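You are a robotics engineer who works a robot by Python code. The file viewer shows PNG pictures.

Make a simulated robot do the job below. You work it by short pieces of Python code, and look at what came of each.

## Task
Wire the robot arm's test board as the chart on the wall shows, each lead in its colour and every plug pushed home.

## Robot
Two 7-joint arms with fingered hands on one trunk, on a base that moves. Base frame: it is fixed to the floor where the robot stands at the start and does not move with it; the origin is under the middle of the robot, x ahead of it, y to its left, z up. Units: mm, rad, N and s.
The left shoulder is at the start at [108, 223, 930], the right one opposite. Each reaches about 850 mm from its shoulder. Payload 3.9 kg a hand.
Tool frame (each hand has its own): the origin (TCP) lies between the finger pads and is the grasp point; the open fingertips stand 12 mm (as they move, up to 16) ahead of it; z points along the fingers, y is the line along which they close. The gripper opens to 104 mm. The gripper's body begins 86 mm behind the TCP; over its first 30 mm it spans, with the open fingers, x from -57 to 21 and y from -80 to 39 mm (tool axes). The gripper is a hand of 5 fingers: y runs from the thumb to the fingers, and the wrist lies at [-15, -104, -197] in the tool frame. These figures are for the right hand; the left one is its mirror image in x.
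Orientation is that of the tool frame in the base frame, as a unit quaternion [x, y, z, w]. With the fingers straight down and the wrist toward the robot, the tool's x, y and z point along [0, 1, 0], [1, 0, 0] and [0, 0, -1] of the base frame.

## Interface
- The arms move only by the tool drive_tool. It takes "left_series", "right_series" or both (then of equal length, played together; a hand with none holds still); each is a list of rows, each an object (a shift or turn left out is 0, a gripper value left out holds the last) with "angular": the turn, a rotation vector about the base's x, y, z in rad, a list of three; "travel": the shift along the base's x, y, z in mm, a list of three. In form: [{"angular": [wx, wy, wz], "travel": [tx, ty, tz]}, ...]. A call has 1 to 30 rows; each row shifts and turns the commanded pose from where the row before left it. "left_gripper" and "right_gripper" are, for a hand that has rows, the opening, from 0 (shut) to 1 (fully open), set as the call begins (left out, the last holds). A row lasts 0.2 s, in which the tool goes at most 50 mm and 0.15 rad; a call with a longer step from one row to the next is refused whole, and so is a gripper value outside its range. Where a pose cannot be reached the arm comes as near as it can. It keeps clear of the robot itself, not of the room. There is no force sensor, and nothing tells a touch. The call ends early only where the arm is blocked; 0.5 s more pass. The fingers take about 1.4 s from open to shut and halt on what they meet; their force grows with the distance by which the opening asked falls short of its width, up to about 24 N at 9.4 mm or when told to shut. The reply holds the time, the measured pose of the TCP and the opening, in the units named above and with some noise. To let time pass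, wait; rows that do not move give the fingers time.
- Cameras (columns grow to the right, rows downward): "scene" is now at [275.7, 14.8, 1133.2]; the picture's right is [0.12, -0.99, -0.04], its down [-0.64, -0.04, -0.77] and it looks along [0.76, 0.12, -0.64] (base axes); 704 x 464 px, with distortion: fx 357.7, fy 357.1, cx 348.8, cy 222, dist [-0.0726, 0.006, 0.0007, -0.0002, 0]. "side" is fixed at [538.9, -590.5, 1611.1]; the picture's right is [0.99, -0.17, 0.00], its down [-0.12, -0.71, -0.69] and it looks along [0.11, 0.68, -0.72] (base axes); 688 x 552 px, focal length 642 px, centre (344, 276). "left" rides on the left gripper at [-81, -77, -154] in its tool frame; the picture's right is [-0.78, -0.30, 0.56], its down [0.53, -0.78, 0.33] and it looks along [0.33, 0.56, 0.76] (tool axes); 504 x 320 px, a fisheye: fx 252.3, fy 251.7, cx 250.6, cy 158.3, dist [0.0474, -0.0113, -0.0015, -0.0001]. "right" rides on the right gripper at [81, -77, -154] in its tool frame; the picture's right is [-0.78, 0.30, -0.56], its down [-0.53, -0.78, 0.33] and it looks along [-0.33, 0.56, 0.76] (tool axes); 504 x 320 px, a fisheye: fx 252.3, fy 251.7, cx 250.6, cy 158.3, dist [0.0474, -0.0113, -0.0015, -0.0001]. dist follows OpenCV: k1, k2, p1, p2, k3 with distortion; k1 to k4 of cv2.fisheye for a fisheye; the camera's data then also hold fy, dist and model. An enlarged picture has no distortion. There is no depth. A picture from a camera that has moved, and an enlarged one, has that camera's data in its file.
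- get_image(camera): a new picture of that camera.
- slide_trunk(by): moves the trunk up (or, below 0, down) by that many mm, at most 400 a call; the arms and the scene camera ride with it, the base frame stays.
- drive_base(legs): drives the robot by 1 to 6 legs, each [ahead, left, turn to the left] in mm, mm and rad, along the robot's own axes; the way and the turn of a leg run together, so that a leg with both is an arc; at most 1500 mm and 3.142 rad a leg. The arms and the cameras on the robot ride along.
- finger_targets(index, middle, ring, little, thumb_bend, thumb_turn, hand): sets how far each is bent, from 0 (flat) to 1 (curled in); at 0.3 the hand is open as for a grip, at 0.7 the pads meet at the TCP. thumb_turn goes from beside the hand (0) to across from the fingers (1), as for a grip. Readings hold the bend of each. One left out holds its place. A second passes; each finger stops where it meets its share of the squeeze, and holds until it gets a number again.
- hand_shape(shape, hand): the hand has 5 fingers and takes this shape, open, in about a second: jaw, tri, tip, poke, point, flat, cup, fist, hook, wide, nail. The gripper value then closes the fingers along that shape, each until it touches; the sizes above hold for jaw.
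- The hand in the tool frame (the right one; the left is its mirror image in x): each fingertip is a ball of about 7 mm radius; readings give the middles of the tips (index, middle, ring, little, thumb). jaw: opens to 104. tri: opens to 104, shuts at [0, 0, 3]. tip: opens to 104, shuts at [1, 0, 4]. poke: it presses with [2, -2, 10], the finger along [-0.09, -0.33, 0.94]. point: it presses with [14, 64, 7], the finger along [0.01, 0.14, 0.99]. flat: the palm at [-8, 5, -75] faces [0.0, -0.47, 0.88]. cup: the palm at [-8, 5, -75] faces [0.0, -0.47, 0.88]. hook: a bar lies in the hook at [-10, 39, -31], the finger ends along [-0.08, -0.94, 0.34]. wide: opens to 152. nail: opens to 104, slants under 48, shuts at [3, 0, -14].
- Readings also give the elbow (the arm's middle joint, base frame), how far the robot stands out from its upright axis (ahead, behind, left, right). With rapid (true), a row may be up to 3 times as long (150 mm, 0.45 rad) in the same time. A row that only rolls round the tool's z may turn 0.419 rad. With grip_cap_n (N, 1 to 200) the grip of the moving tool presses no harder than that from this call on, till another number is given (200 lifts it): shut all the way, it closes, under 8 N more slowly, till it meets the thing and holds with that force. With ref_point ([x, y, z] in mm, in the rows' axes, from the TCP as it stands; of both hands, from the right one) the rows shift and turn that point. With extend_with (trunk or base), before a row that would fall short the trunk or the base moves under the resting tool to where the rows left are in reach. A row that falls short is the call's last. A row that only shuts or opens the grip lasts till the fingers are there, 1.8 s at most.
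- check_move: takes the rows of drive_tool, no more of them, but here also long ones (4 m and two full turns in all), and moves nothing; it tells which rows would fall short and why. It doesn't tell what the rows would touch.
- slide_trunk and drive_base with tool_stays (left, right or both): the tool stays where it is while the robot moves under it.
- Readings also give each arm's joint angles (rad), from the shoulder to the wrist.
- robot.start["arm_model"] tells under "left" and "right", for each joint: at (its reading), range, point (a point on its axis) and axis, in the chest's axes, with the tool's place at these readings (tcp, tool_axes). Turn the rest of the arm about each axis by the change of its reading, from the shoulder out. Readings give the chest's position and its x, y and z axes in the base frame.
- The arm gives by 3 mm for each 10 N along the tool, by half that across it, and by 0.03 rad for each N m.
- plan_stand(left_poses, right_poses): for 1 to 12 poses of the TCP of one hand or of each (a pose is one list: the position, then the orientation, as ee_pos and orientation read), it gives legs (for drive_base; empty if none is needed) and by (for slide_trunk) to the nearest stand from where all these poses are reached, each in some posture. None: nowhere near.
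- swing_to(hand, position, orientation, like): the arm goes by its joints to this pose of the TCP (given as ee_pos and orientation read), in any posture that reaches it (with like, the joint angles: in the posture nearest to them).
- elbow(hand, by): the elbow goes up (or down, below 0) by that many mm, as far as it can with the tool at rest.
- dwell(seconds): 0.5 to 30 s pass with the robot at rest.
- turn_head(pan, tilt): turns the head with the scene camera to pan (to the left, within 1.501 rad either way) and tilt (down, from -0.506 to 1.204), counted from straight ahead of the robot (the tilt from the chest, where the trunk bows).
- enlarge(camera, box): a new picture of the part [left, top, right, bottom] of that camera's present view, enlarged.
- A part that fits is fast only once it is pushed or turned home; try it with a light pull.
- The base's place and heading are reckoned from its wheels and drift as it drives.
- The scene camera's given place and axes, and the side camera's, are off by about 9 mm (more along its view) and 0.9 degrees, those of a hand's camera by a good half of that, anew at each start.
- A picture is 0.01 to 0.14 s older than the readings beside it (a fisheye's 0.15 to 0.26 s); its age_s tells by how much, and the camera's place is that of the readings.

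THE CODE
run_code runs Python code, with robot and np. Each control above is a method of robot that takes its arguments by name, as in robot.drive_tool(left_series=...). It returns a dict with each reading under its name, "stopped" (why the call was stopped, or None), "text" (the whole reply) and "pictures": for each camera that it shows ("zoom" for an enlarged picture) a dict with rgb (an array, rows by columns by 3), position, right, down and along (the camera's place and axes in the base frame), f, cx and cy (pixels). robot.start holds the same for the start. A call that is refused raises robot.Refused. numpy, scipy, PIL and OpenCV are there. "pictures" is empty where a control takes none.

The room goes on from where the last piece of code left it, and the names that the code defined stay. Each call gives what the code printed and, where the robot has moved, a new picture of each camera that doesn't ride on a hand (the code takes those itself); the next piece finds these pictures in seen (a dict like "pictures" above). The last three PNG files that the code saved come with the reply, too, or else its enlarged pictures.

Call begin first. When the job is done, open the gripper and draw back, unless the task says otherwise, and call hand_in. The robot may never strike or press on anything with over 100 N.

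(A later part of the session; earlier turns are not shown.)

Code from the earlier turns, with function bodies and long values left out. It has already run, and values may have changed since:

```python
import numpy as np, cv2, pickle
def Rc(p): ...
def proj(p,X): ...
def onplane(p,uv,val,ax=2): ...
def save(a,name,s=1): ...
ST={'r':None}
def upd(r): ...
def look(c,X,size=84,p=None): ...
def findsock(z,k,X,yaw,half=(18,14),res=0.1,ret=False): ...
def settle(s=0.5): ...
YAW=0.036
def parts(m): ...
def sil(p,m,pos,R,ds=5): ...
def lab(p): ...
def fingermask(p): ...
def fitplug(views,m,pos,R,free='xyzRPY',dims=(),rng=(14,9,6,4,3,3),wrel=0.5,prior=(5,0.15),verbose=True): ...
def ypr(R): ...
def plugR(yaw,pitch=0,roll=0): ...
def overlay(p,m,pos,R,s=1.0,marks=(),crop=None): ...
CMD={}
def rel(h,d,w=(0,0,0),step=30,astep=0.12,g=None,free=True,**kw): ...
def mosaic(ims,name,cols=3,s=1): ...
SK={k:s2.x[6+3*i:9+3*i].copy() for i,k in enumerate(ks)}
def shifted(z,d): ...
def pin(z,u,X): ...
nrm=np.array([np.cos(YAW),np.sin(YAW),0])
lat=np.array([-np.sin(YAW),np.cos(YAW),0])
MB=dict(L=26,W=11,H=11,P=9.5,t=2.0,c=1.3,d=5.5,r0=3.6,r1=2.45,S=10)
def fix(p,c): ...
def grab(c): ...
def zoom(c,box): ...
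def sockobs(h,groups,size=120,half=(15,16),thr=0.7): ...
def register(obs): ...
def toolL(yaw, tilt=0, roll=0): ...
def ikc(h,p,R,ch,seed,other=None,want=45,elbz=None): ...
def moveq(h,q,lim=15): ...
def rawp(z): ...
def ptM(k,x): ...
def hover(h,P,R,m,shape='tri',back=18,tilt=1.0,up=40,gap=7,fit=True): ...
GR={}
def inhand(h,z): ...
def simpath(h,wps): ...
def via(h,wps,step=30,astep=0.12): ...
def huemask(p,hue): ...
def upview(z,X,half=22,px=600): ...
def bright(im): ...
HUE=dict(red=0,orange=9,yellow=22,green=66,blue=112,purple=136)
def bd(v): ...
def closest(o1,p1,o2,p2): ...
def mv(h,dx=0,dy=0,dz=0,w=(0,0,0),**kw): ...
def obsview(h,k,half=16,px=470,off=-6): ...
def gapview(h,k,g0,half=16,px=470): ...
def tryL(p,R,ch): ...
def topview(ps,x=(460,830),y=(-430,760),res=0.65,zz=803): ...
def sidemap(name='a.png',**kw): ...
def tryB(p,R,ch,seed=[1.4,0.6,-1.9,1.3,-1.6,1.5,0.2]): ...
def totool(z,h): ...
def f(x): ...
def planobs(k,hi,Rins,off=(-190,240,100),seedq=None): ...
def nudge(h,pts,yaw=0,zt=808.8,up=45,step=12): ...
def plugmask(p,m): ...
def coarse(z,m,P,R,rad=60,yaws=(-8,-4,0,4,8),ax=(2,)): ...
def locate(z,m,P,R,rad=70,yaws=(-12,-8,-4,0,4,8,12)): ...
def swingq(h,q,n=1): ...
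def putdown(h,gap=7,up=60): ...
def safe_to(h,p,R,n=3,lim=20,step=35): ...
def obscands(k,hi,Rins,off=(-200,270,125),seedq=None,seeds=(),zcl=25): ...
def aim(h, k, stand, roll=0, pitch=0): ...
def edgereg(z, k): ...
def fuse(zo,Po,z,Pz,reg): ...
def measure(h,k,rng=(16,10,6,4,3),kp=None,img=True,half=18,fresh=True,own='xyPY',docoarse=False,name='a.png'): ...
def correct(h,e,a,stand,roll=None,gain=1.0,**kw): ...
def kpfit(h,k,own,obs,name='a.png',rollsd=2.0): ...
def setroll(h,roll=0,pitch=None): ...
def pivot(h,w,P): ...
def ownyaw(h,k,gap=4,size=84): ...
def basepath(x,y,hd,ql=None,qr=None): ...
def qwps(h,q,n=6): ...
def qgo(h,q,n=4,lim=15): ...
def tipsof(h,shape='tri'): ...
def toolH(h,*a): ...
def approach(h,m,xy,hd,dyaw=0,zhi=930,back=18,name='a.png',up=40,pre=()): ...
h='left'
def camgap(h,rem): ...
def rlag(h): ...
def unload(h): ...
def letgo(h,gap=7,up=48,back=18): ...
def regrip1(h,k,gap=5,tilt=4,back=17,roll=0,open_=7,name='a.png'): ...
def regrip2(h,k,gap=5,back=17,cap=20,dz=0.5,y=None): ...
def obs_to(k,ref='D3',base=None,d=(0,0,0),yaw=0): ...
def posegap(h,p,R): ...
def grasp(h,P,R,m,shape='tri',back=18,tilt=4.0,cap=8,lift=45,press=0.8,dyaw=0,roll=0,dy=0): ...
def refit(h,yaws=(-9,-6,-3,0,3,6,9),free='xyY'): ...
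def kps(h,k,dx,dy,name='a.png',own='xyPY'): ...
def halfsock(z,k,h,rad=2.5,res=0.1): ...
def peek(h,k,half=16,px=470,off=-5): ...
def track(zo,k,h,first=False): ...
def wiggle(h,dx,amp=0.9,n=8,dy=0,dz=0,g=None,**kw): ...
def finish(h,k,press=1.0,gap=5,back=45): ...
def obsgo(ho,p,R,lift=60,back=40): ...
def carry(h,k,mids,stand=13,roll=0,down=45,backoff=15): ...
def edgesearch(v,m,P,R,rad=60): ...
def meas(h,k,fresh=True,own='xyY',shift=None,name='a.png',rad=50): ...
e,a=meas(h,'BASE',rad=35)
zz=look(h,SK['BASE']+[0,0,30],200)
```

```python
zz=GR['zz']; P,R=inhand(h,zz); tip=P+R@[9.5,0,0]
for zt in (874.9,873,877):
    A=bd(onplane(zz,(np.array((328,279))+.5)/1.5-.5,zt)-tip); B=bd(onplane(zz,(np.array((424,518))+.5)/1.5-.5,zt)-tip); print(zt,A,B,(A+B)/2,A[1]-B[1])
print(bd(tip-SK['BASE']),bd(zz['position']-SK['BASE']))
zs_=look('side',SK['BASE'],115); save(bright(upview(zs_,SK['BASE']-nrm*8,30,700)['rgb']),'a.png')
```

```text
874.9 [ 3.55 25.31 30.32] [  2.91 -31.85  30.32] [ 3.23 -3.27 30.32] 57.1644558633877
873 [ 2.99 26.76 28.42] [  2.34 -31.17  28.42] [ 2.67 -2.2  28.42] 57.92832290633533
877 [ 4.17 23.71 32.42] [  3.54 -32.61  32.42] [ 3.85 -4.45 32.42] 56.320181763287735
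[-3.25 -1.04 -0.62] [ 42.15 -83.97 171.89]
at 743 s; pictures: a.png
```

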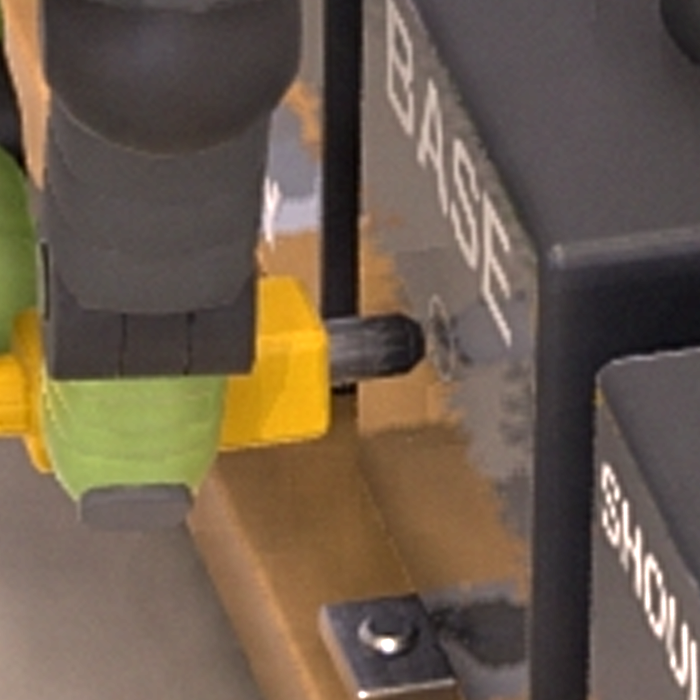

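```python
def sidepeek(k,half=18,px=470,off=-5):
    zs_=look('side',SK[k],115); u,s,P=findsock(zs_,k,SK[k],YAW,half=(16,16),res=0.125)
    v=upview(zs_,SK[k]+nrm*off,half,px); return bright(v['rgb'])
mv(h,0,-2.0,1.0); ims=[peek(h,'BASE',half=14,px=630,off=-2),sidepeek('BASE',px=630)]; mosaic(ims,'a.png')
```

```text
lag [0.6 0.7 0.5] w 6.8 s 0.83
at 744 s; pictures: scene, side, a.png
```

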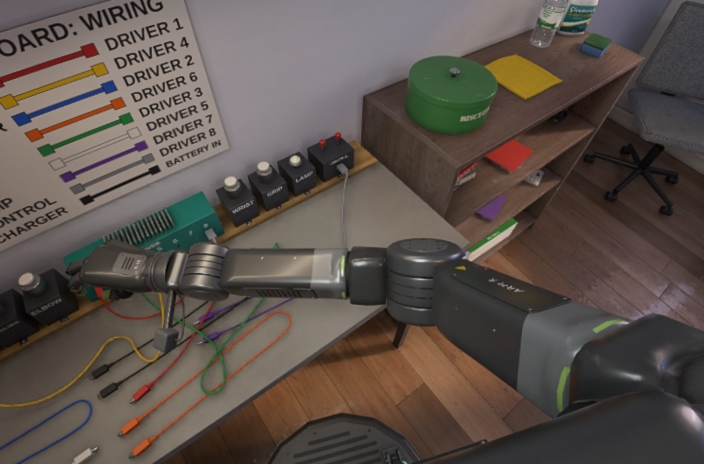

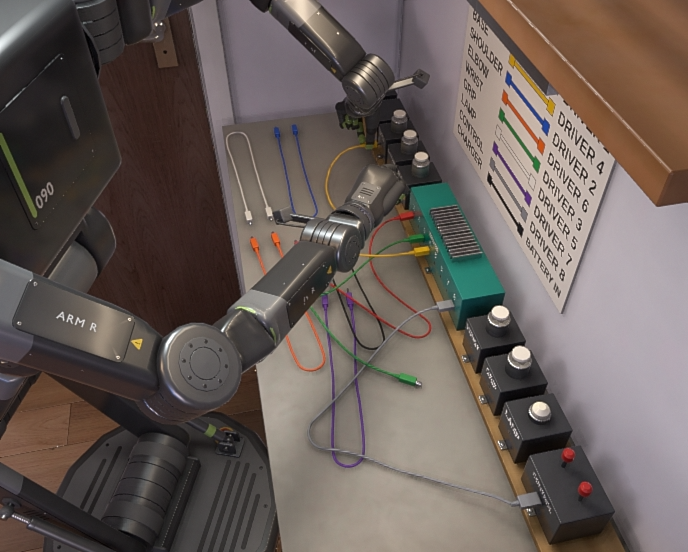

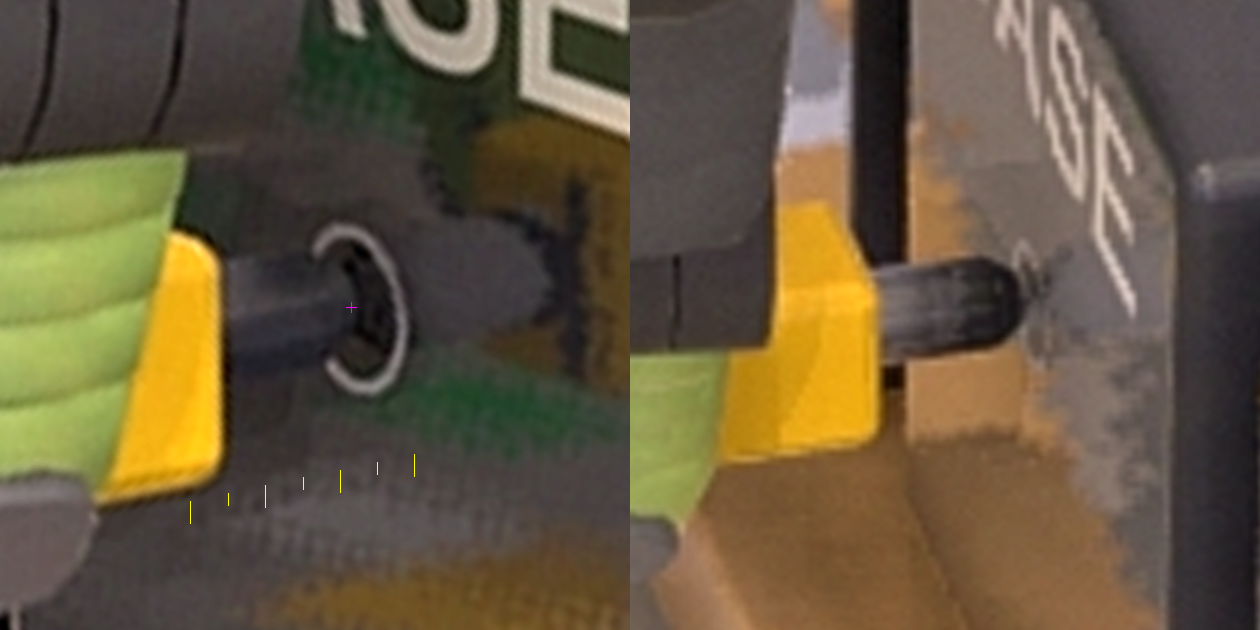

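```python
def both(h,k,px=400): return np.vstack([peek(h,k,px=px),sidepeek(k,px=px)])
mv(h,2.5,-0.2,-0.2); ims=[both(h,'BASE')]
wiggle(h,2.5,amp=0.6); ims.append(both(h,'BASE'))
wiggle(h,2.5,amp=0.8,g=0.0,grip_cap_n=14); ims.append(both(h,'BASE'))
mosaic(ims,'a.png',cols=4)
```

```text
lag [-1.1 -1.2 -0.2] w 6.8 s 0.82
  lag [-0.9 -0.8  0.4] w 6.8 s 0.85
  lag [-2.3 -0.5  0.6] w 6.3 s 0.82
at 750 s; pictures: scene, side, a.png
```

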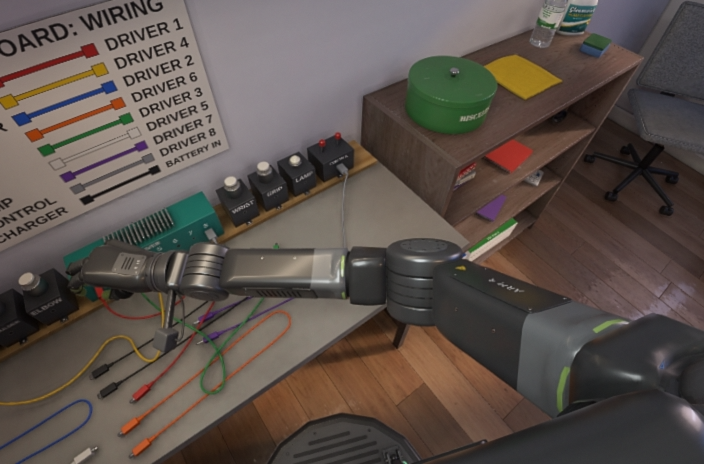

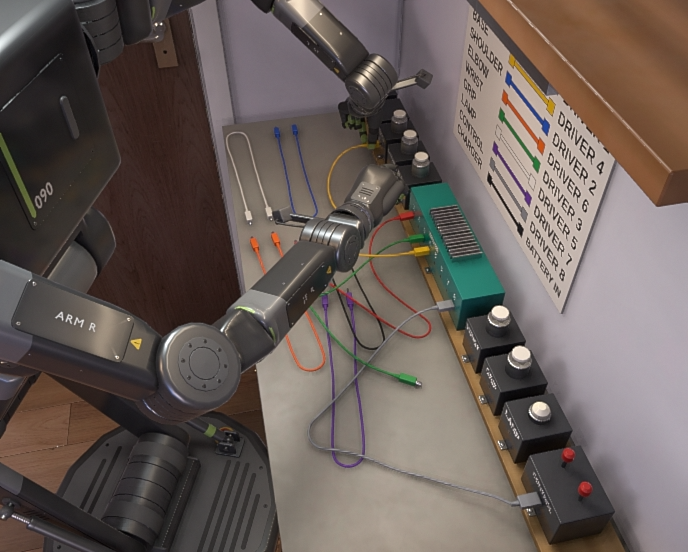

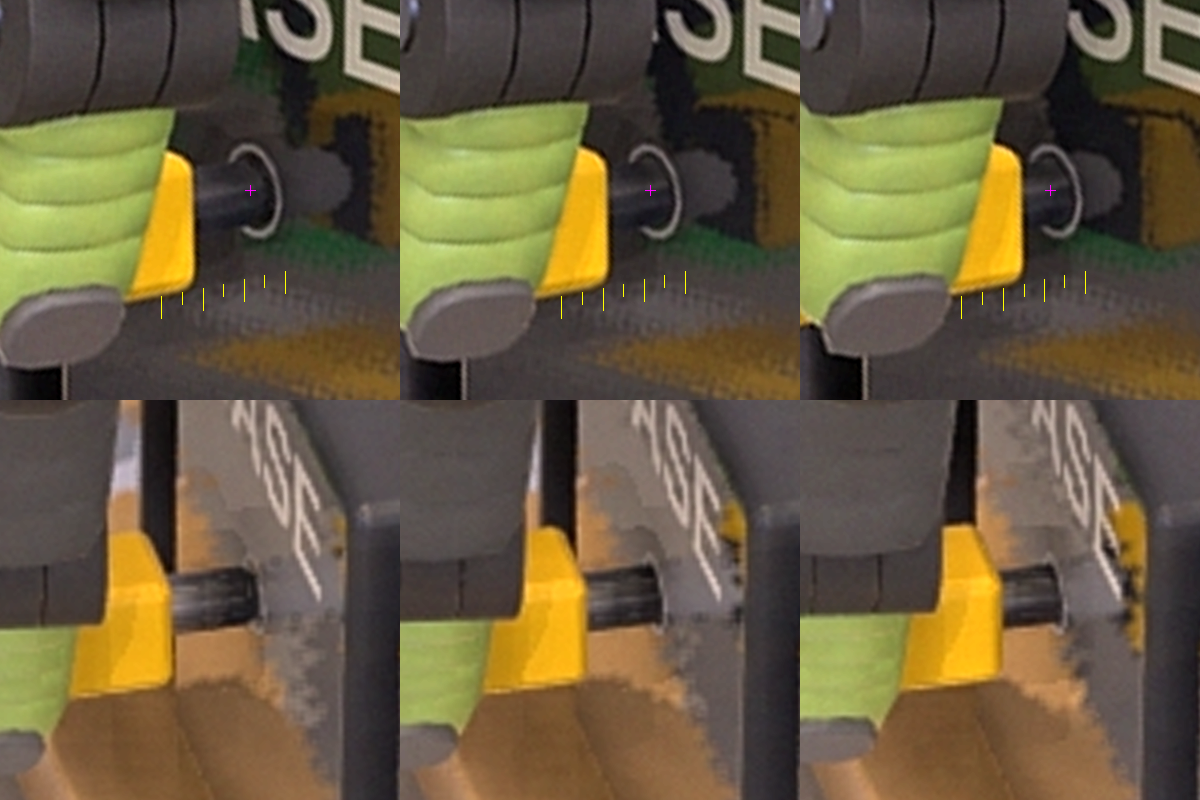

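```python
wiggle(h,2.5,amp=0.8,g=0.0,grip_cap_n=19); ims=[both(h,'BASE')]
wiggle(h,2.0,amp=0.8); ims.append(both(h,'BASE'))
wiggle(h,1.5,amp=0.8,g=0.0,grip_cap_n=24); ims.append(both(h,'BASE'))
mosaic(ims,'a.png',cols=4)
```

```text
lag [-3.  -0.6  1. ] w 6.2 s 0.77
  lag [-5.7  0.   0.2] w 5.8 s 0.79
  lag [-4.1  1.6  0.9] w 3.2 s 0.41
at 757 s; pictures: scene, side, a.png
```

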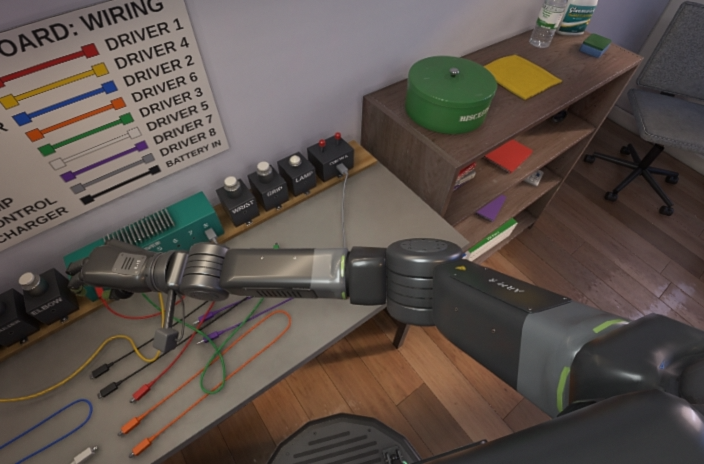

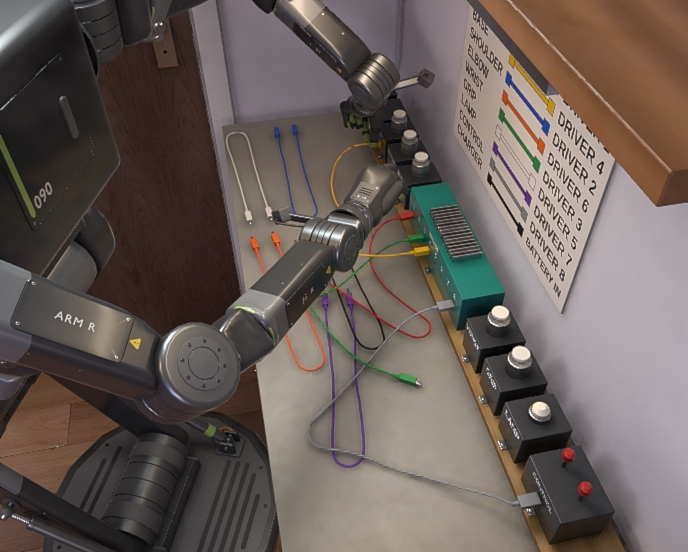

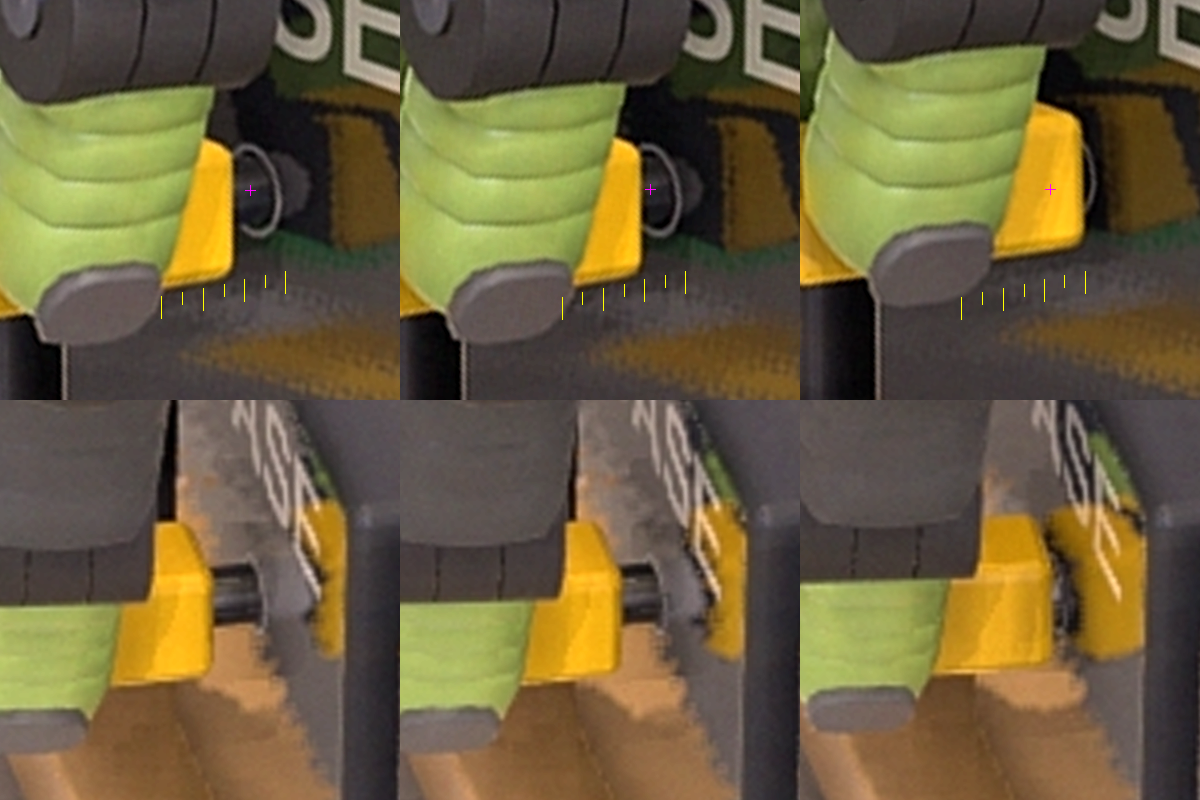

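```python
wiggle(h,1.5,amp=0.5,dz=-1.2,dy=-0.5); ims=[both(h,'BASE')]
mv(h,1.2); ims.append(both(h,'BASE'))
mosaic(ims,'a.png',cols=4)
```

```text
lag [-3.7  2.   0.5] w 3.6 s 0.42
  lag [-4.7  2.2  0.5] w 3.9 s 0.42
at 761 s; pictures: scene, side, a.png
```

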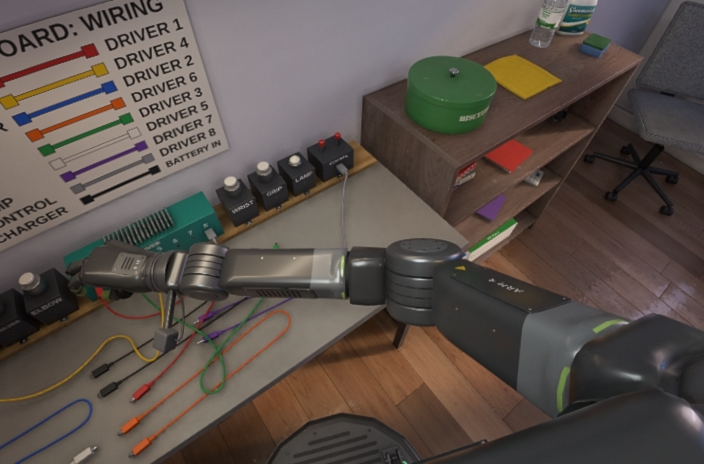

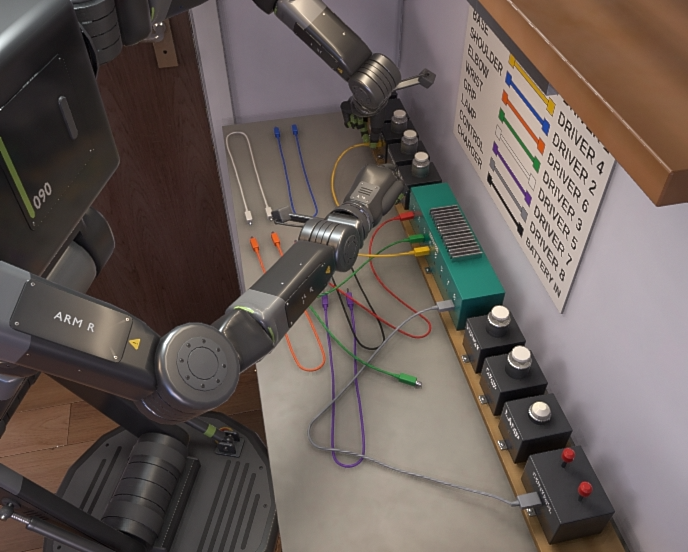

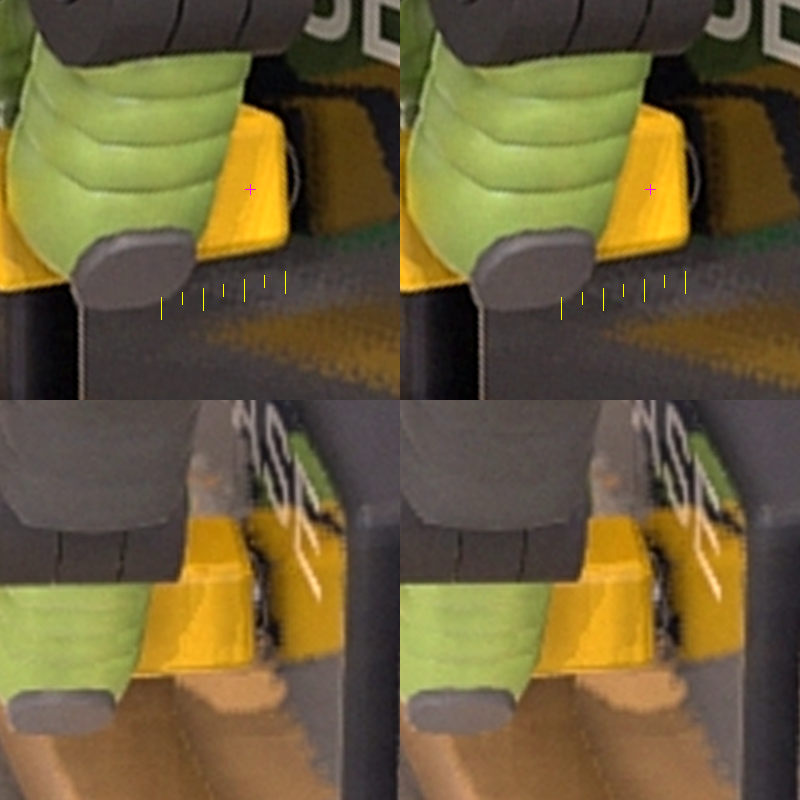

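```python
mv(h,-1.5,-2.0,-0.3); ims=[both(h,'BASE')]
wiggle(h,2.0,amp=0.5); ims.append(both(h,'BASE'))
z=look(h,CMD[h][0]+nrm*5+[0,0,0],90); ims.append(bright(z['rgb'])); ims.append(sidepeek('BASE',half=40,px=630,off=-15))
mosaic(ims,'a.png',cols=4)
```

```text
lag [-3.5  2.3  1.5] w 3.9 s 0.43
  lag [-5.3  2.4  1.3] w 3.9 s 0.43
at 764 s; pictures: scene, side, a.png
```

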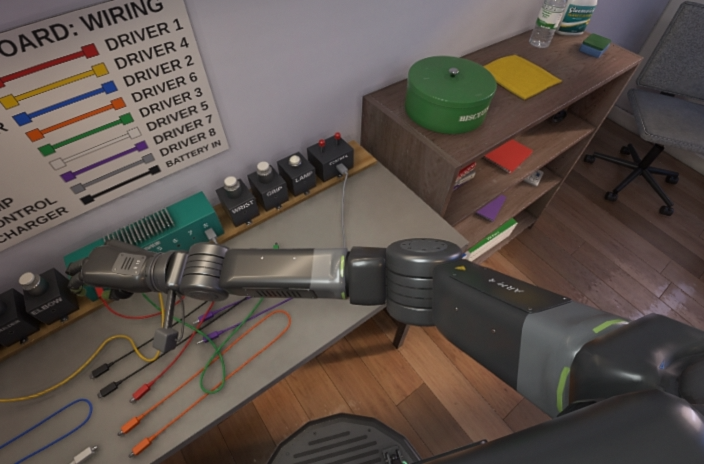

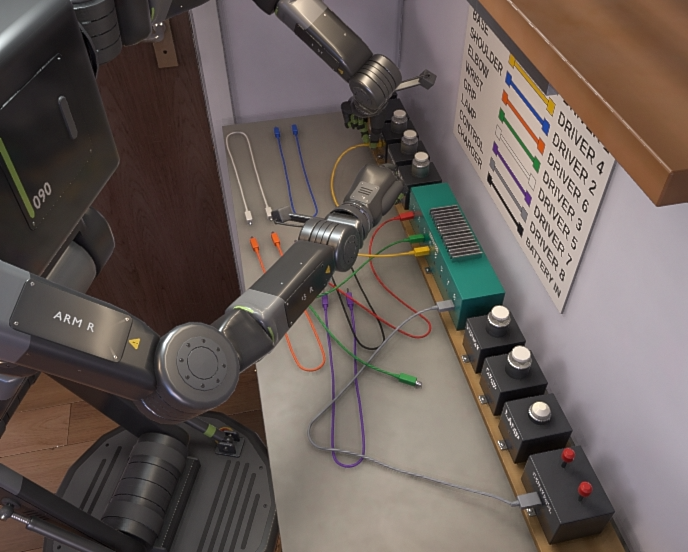

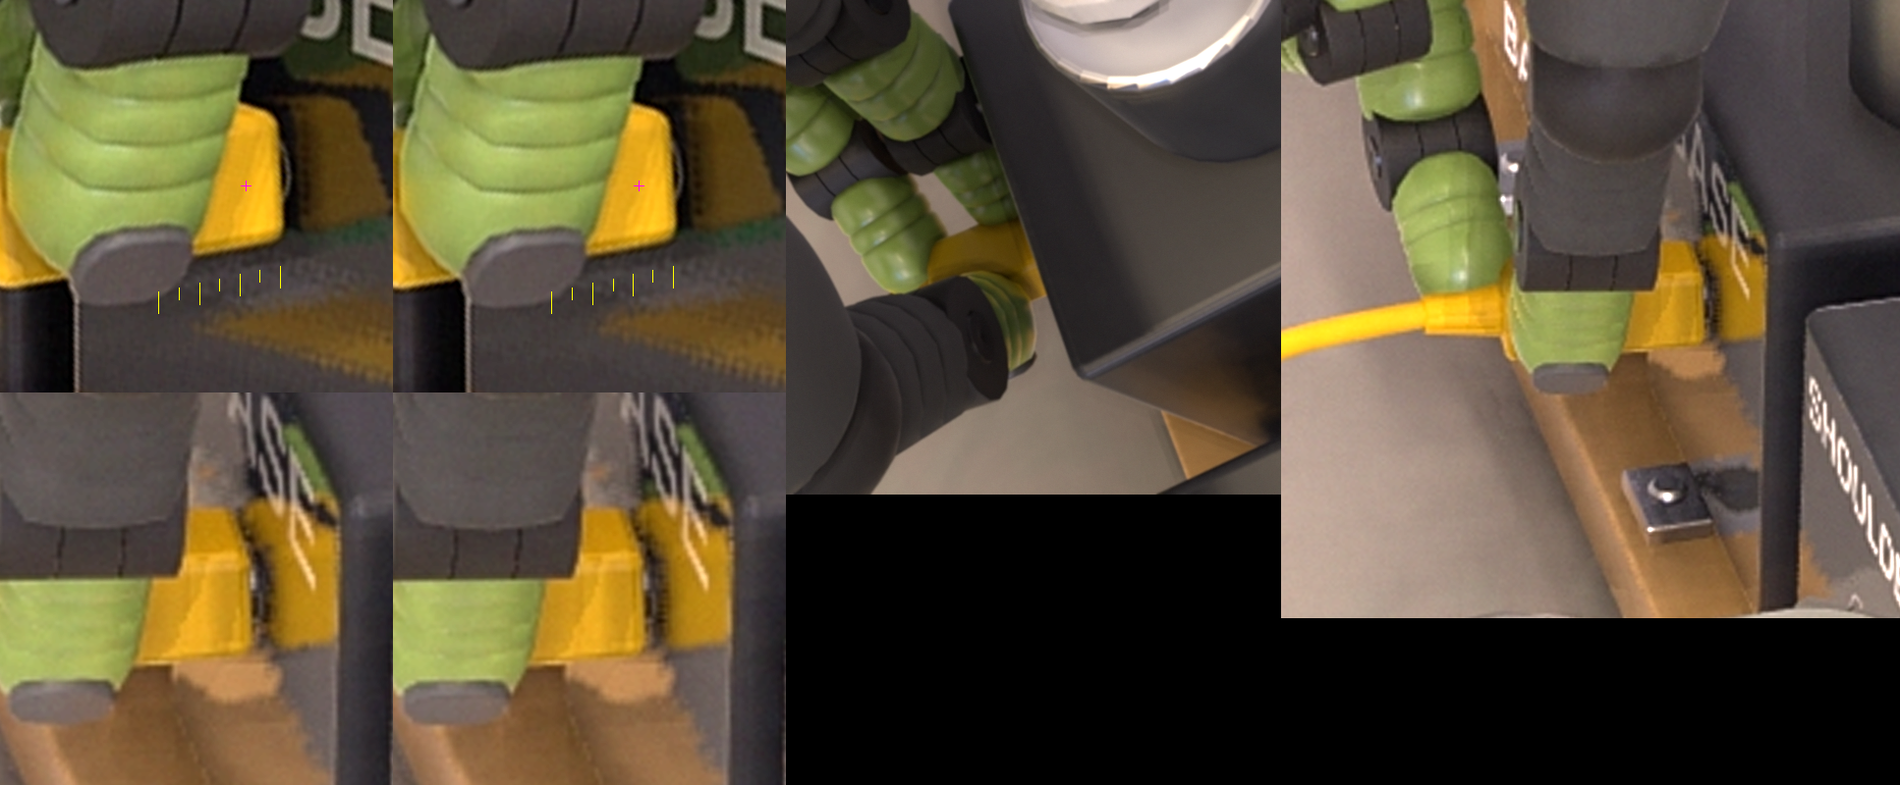

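```python
mv(h,-3.0,1.5,0.5); rel(h,[0,0,0],g=13/104,grip_cap_n=6); ims=[both(h,'BASE')]
rel(h,[0,0,0],g=0.0,grip_cap_n=10); ims.append(both(h,'BASE'))
wiggle(h,2.0,amp=0.5); ims.append(both(h,'BASE'))
mosaic(ims,'a.png',cols=4)
```

```text
lag [ 0.7  0.2 -0. ] w 13.1 s 0.28
  lag [ 0.8 -0.2 -0.1] w 6.2 s 0.36
  lag [-0.5 -0.1  0.1] w 5.9 s 0.39
at 771 s; pictures: scene, side, a.png
```

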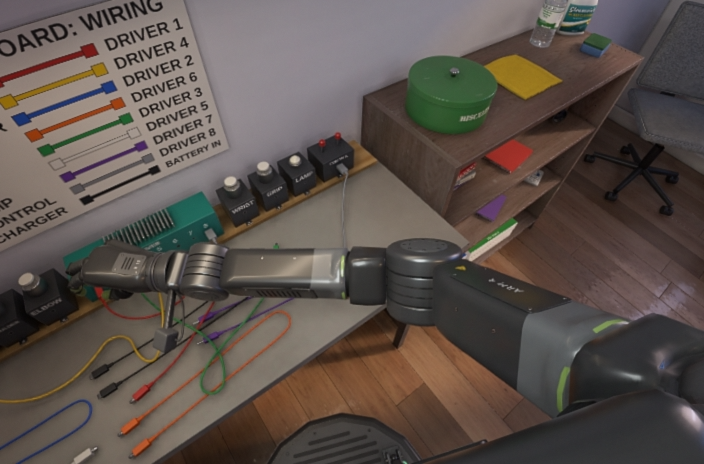

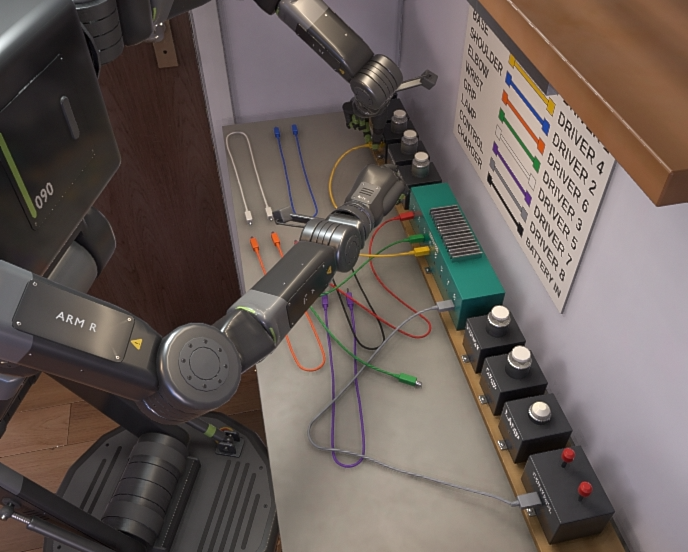

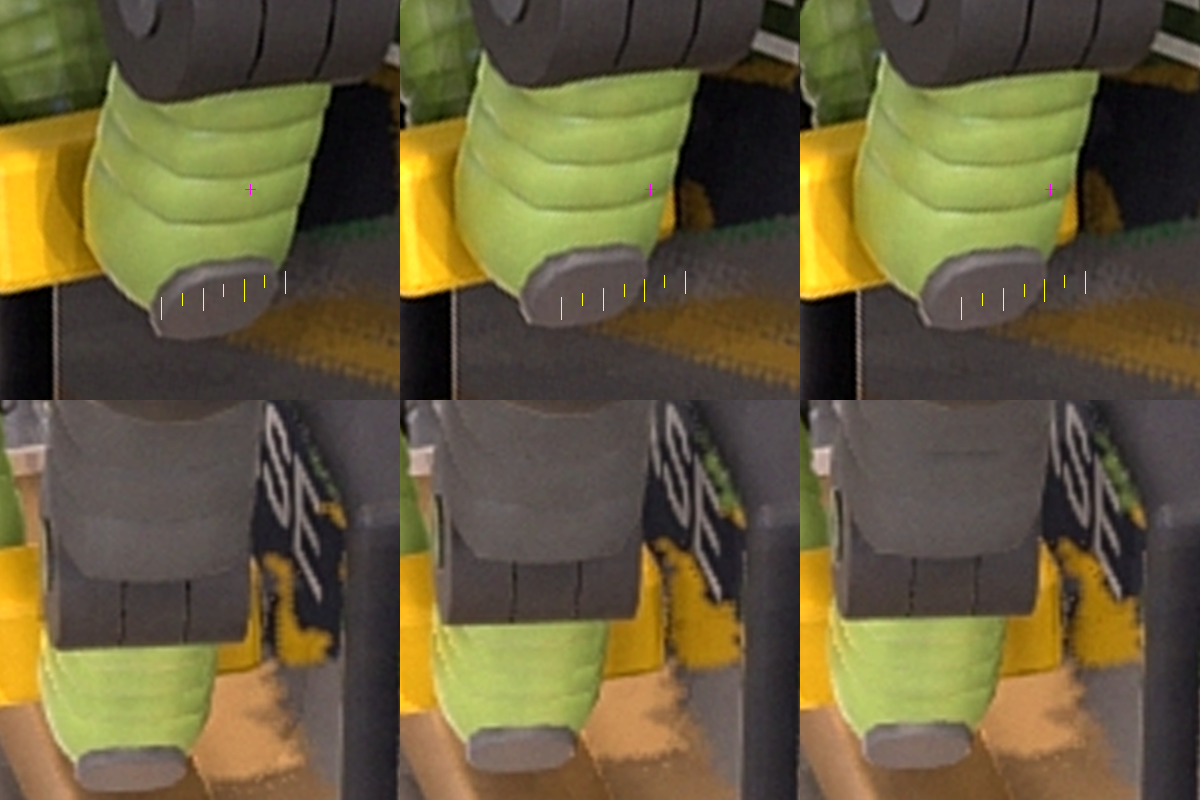

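```python
mv(h,-3.5); ims=[both(h,'BASE')]; mv(h,1.0)
letgo(h,gap=6,up=55,back=35); ims.append(both(h,'BASE')); ims.append(sidepeek('BASE',half=22,px=800,off=-8))
mosaic(ims,'a.png',cols=4)
```

```text
lag [1.9 0.3 0.7] w 5.9 s 0.41
  lag [ 0.6 -0.4 -0.1] w 15.8 s 0.42
at 778 s; pictures: scene, side, a.png
```

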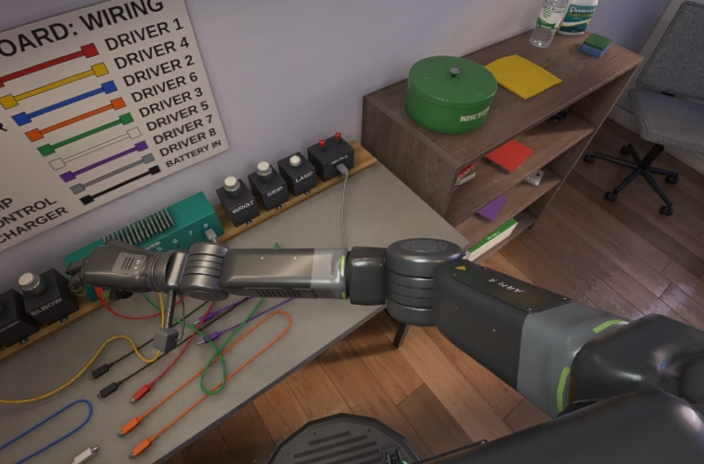

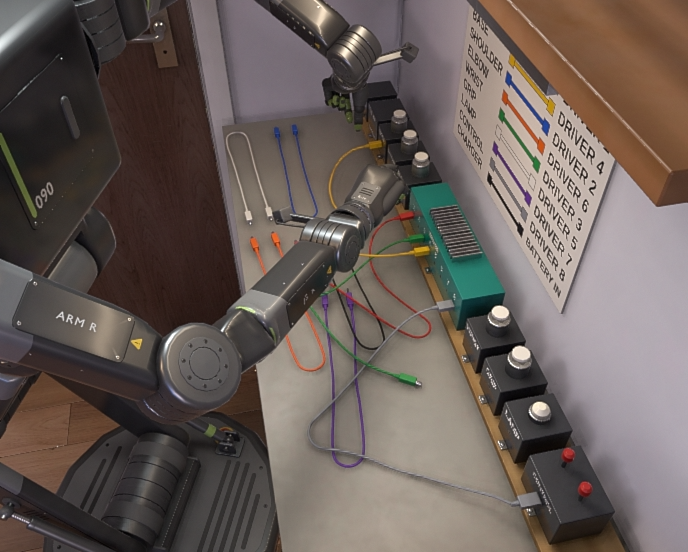

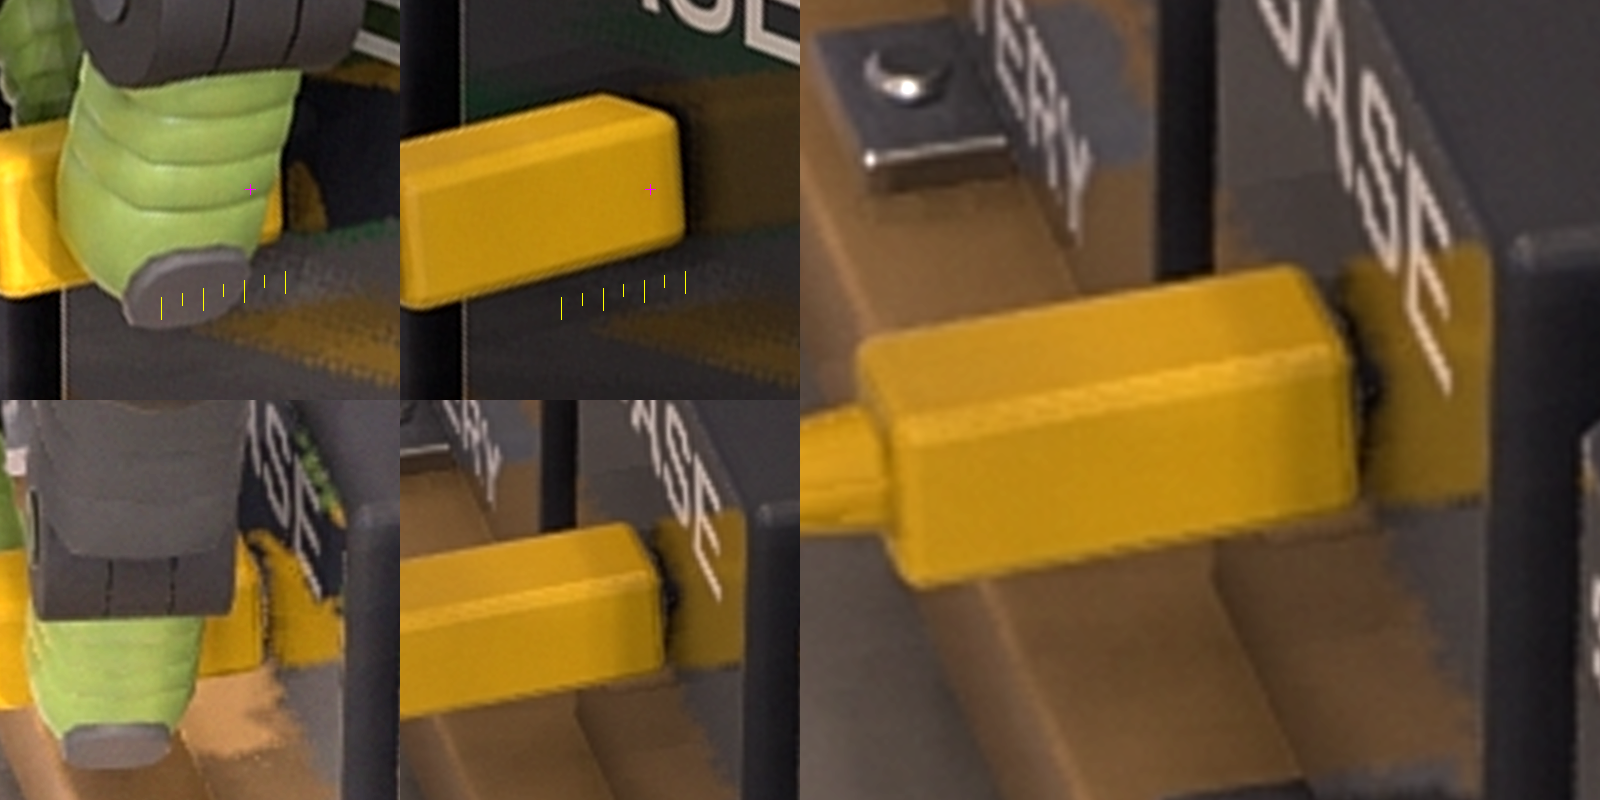

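```python
regrip1(h,'BASE',gap=0.7,back=18,name='b.png')
regrip2(h,'BASE',gap=0.7+1.5,back=18,dz=2.5,cap=20); ims=[both(h,'BASE')]
wiggle(h,2.5,amp=0.5); ims.append(both(h,'BASE'))
wiggle(h,2.0,amp=0.5); ims.append(both(h,'BASE'))
mosaic(ims,'a.png',cols=4)
```

```text
plug [-8.4 -1.9  0. ] yaw 0.5 edge (0.707142857142857, 42, 42)
  lag [-0.7 -0.1  0.1] w 19.5 s 0.42
  lag [-0.1 -0.3  0.6] w 7.8 s 0.43
  lag [-1.7  1.4 -0.4] w 7.7 s 0.42
  lag [-3.6  0.8  2.1] w 7.6 s 0.43
at 792 s; pictures: scene, side, b.png, a.png
```

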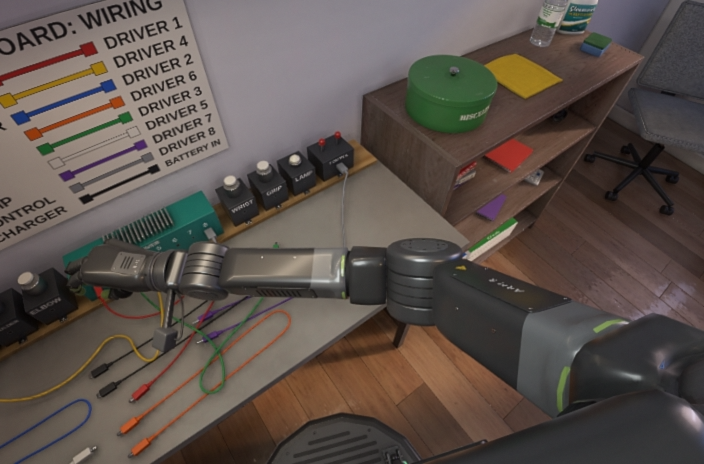

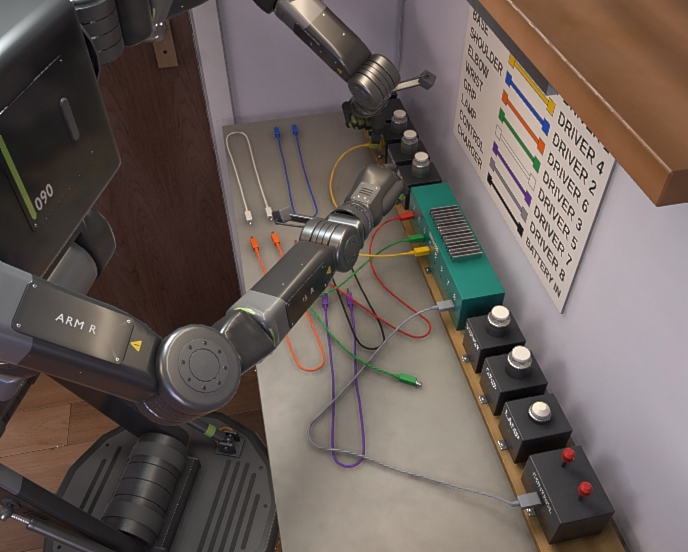

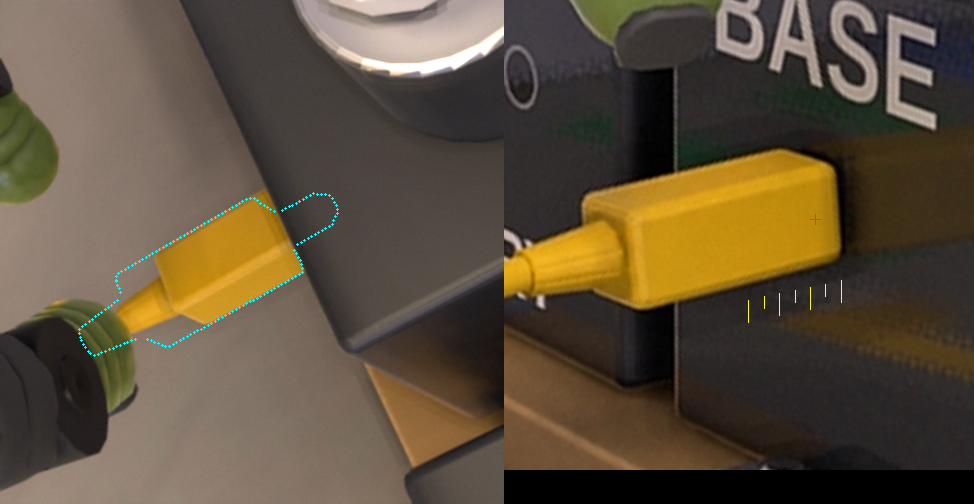

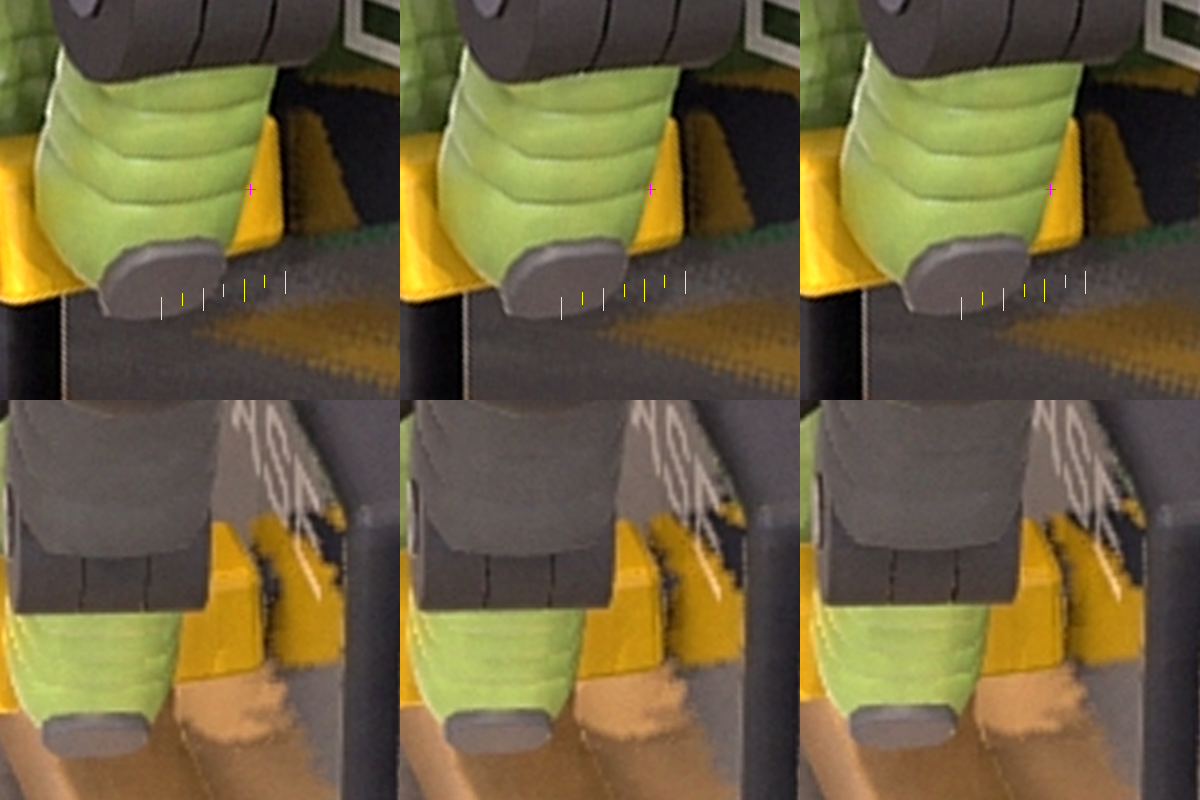

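```python
wiggle(h,2.0,amp=0.8,dz=0.0,dy=0.3,g=0.0,grip_cap_n=24); ims=[both(h,'BASE')]
mv(h,-8.0); ims.append(both(h,'BASE')); mv(h,2.0)
letgo(h,gap=6,up=55,back=35); ims.append(both(h,'BASE')); ims.append(sidepeek('BASE',half=22,px=800,off=-8))
mosaic(ims,'a.png',cols=4)
```

```text
lag [-5.   0.4  2.1] w 7.3 s 0.43
  lag [ 0.8 -1.1  0.8] w 7.0 s 0.46
  lag [-0.5 -0.6  0.2] w 18.9 s 0.42
at 801 s; pictures: scene, side, a.png
```

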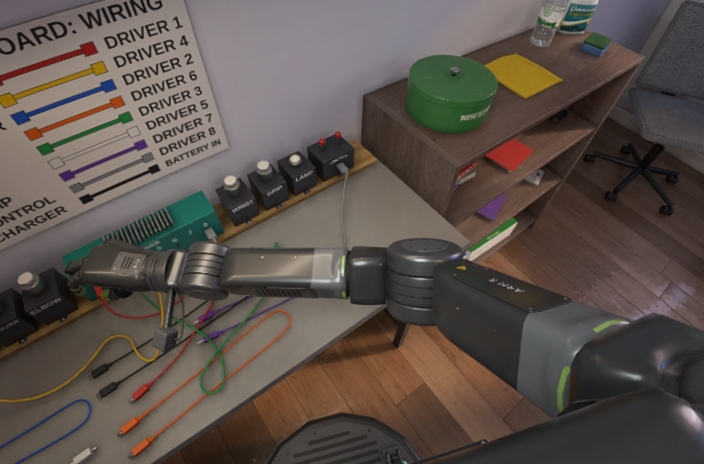

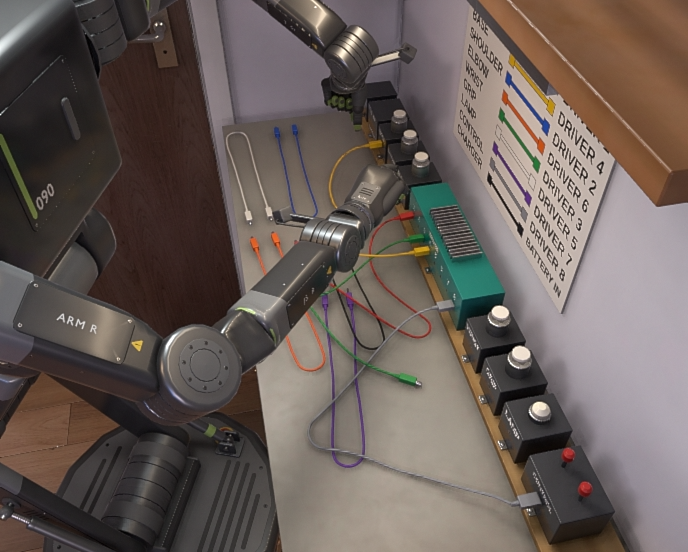

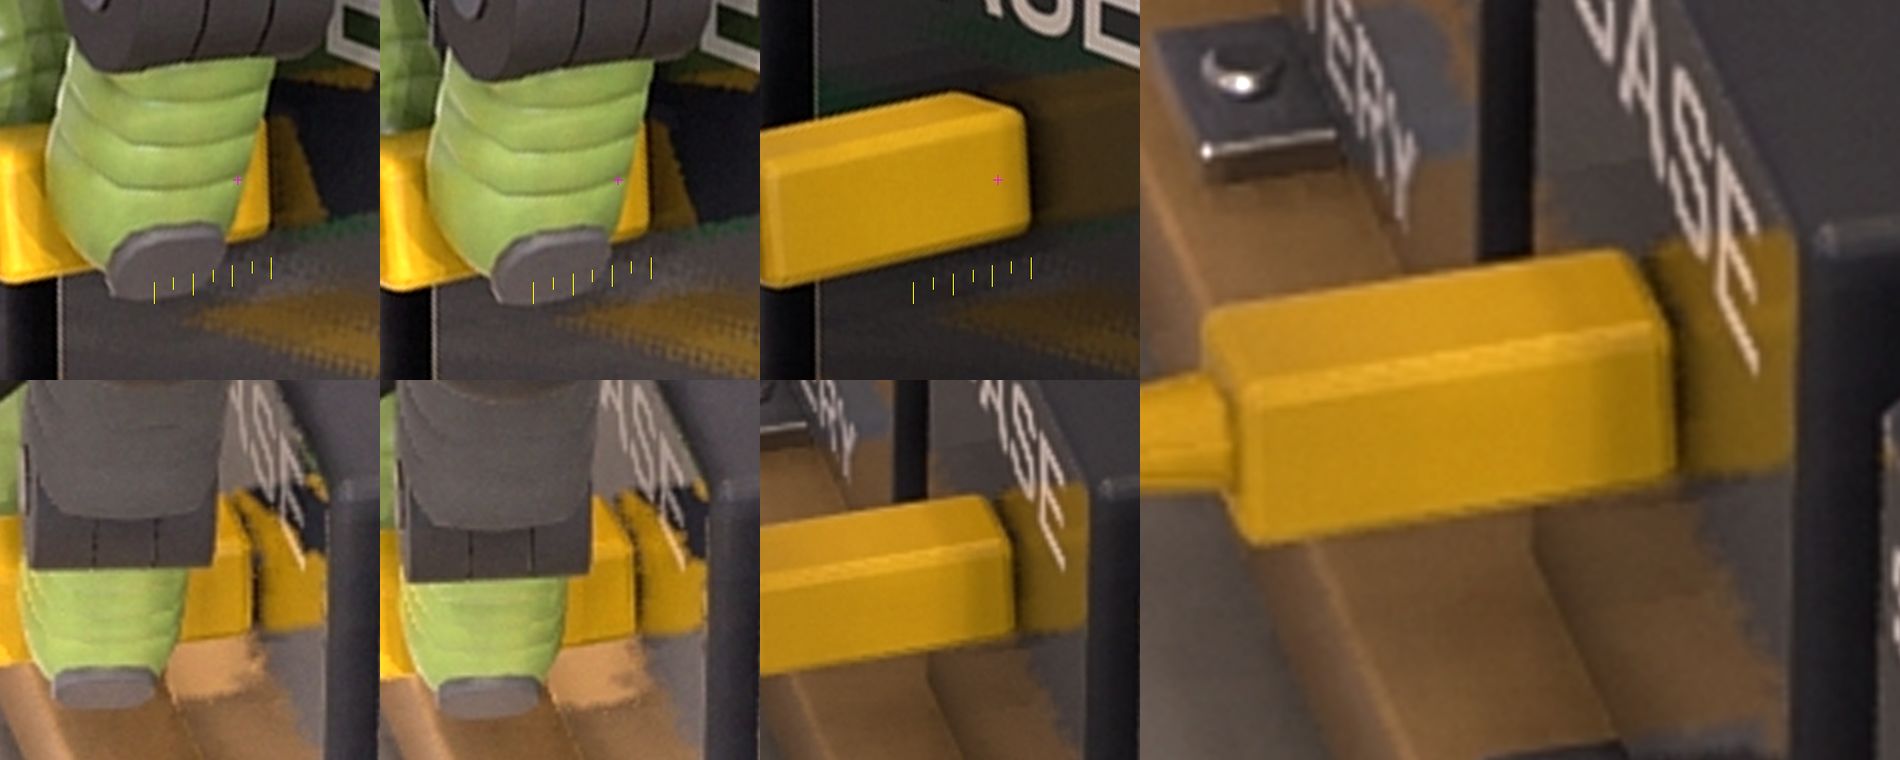

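```python
mv(h,-30,0,30); upd(robot.hand_shape(shape='tri',hand=h)); rel(h,[0,0,0],g=18/104,grip_cap_n=8)
MBL=dict(MB,hue=HUE['blue'])
zs_=look('side',[605,665,804],115)
for xy in ((625,672),(584,669)):
    Pg,Rg_=coarse(zs_,MBL,np.array([*xy,804.5]),plugR(np.radians(90)),rad=40,yaws=(-6,0,6)); print(Pg,ypr(Rg_))
for tilt,dy_ in ((4,0),(7,0),(7,-6),(10,0),(10,-6)):
    Rg=toolL(np.radians(90+dy_),np.radians(tilt)); print(tilt,dy_,posegap(h,np.array([625,660-17.3,807])-Rg@tipsof(h),Rg))
```

```text
[625.64 664.94 804.5 ] [90. -0.  0.]
[585.58 662.49 804.5 ] [90. -0.  0.]
4 0 [(15, 'left', 6)]
7 0 [(15, 'left', 16)]
7 -6 []
10 0 []
10 -6 []
at 805 s; pictures: scene, side, 1805_zoom.png
```

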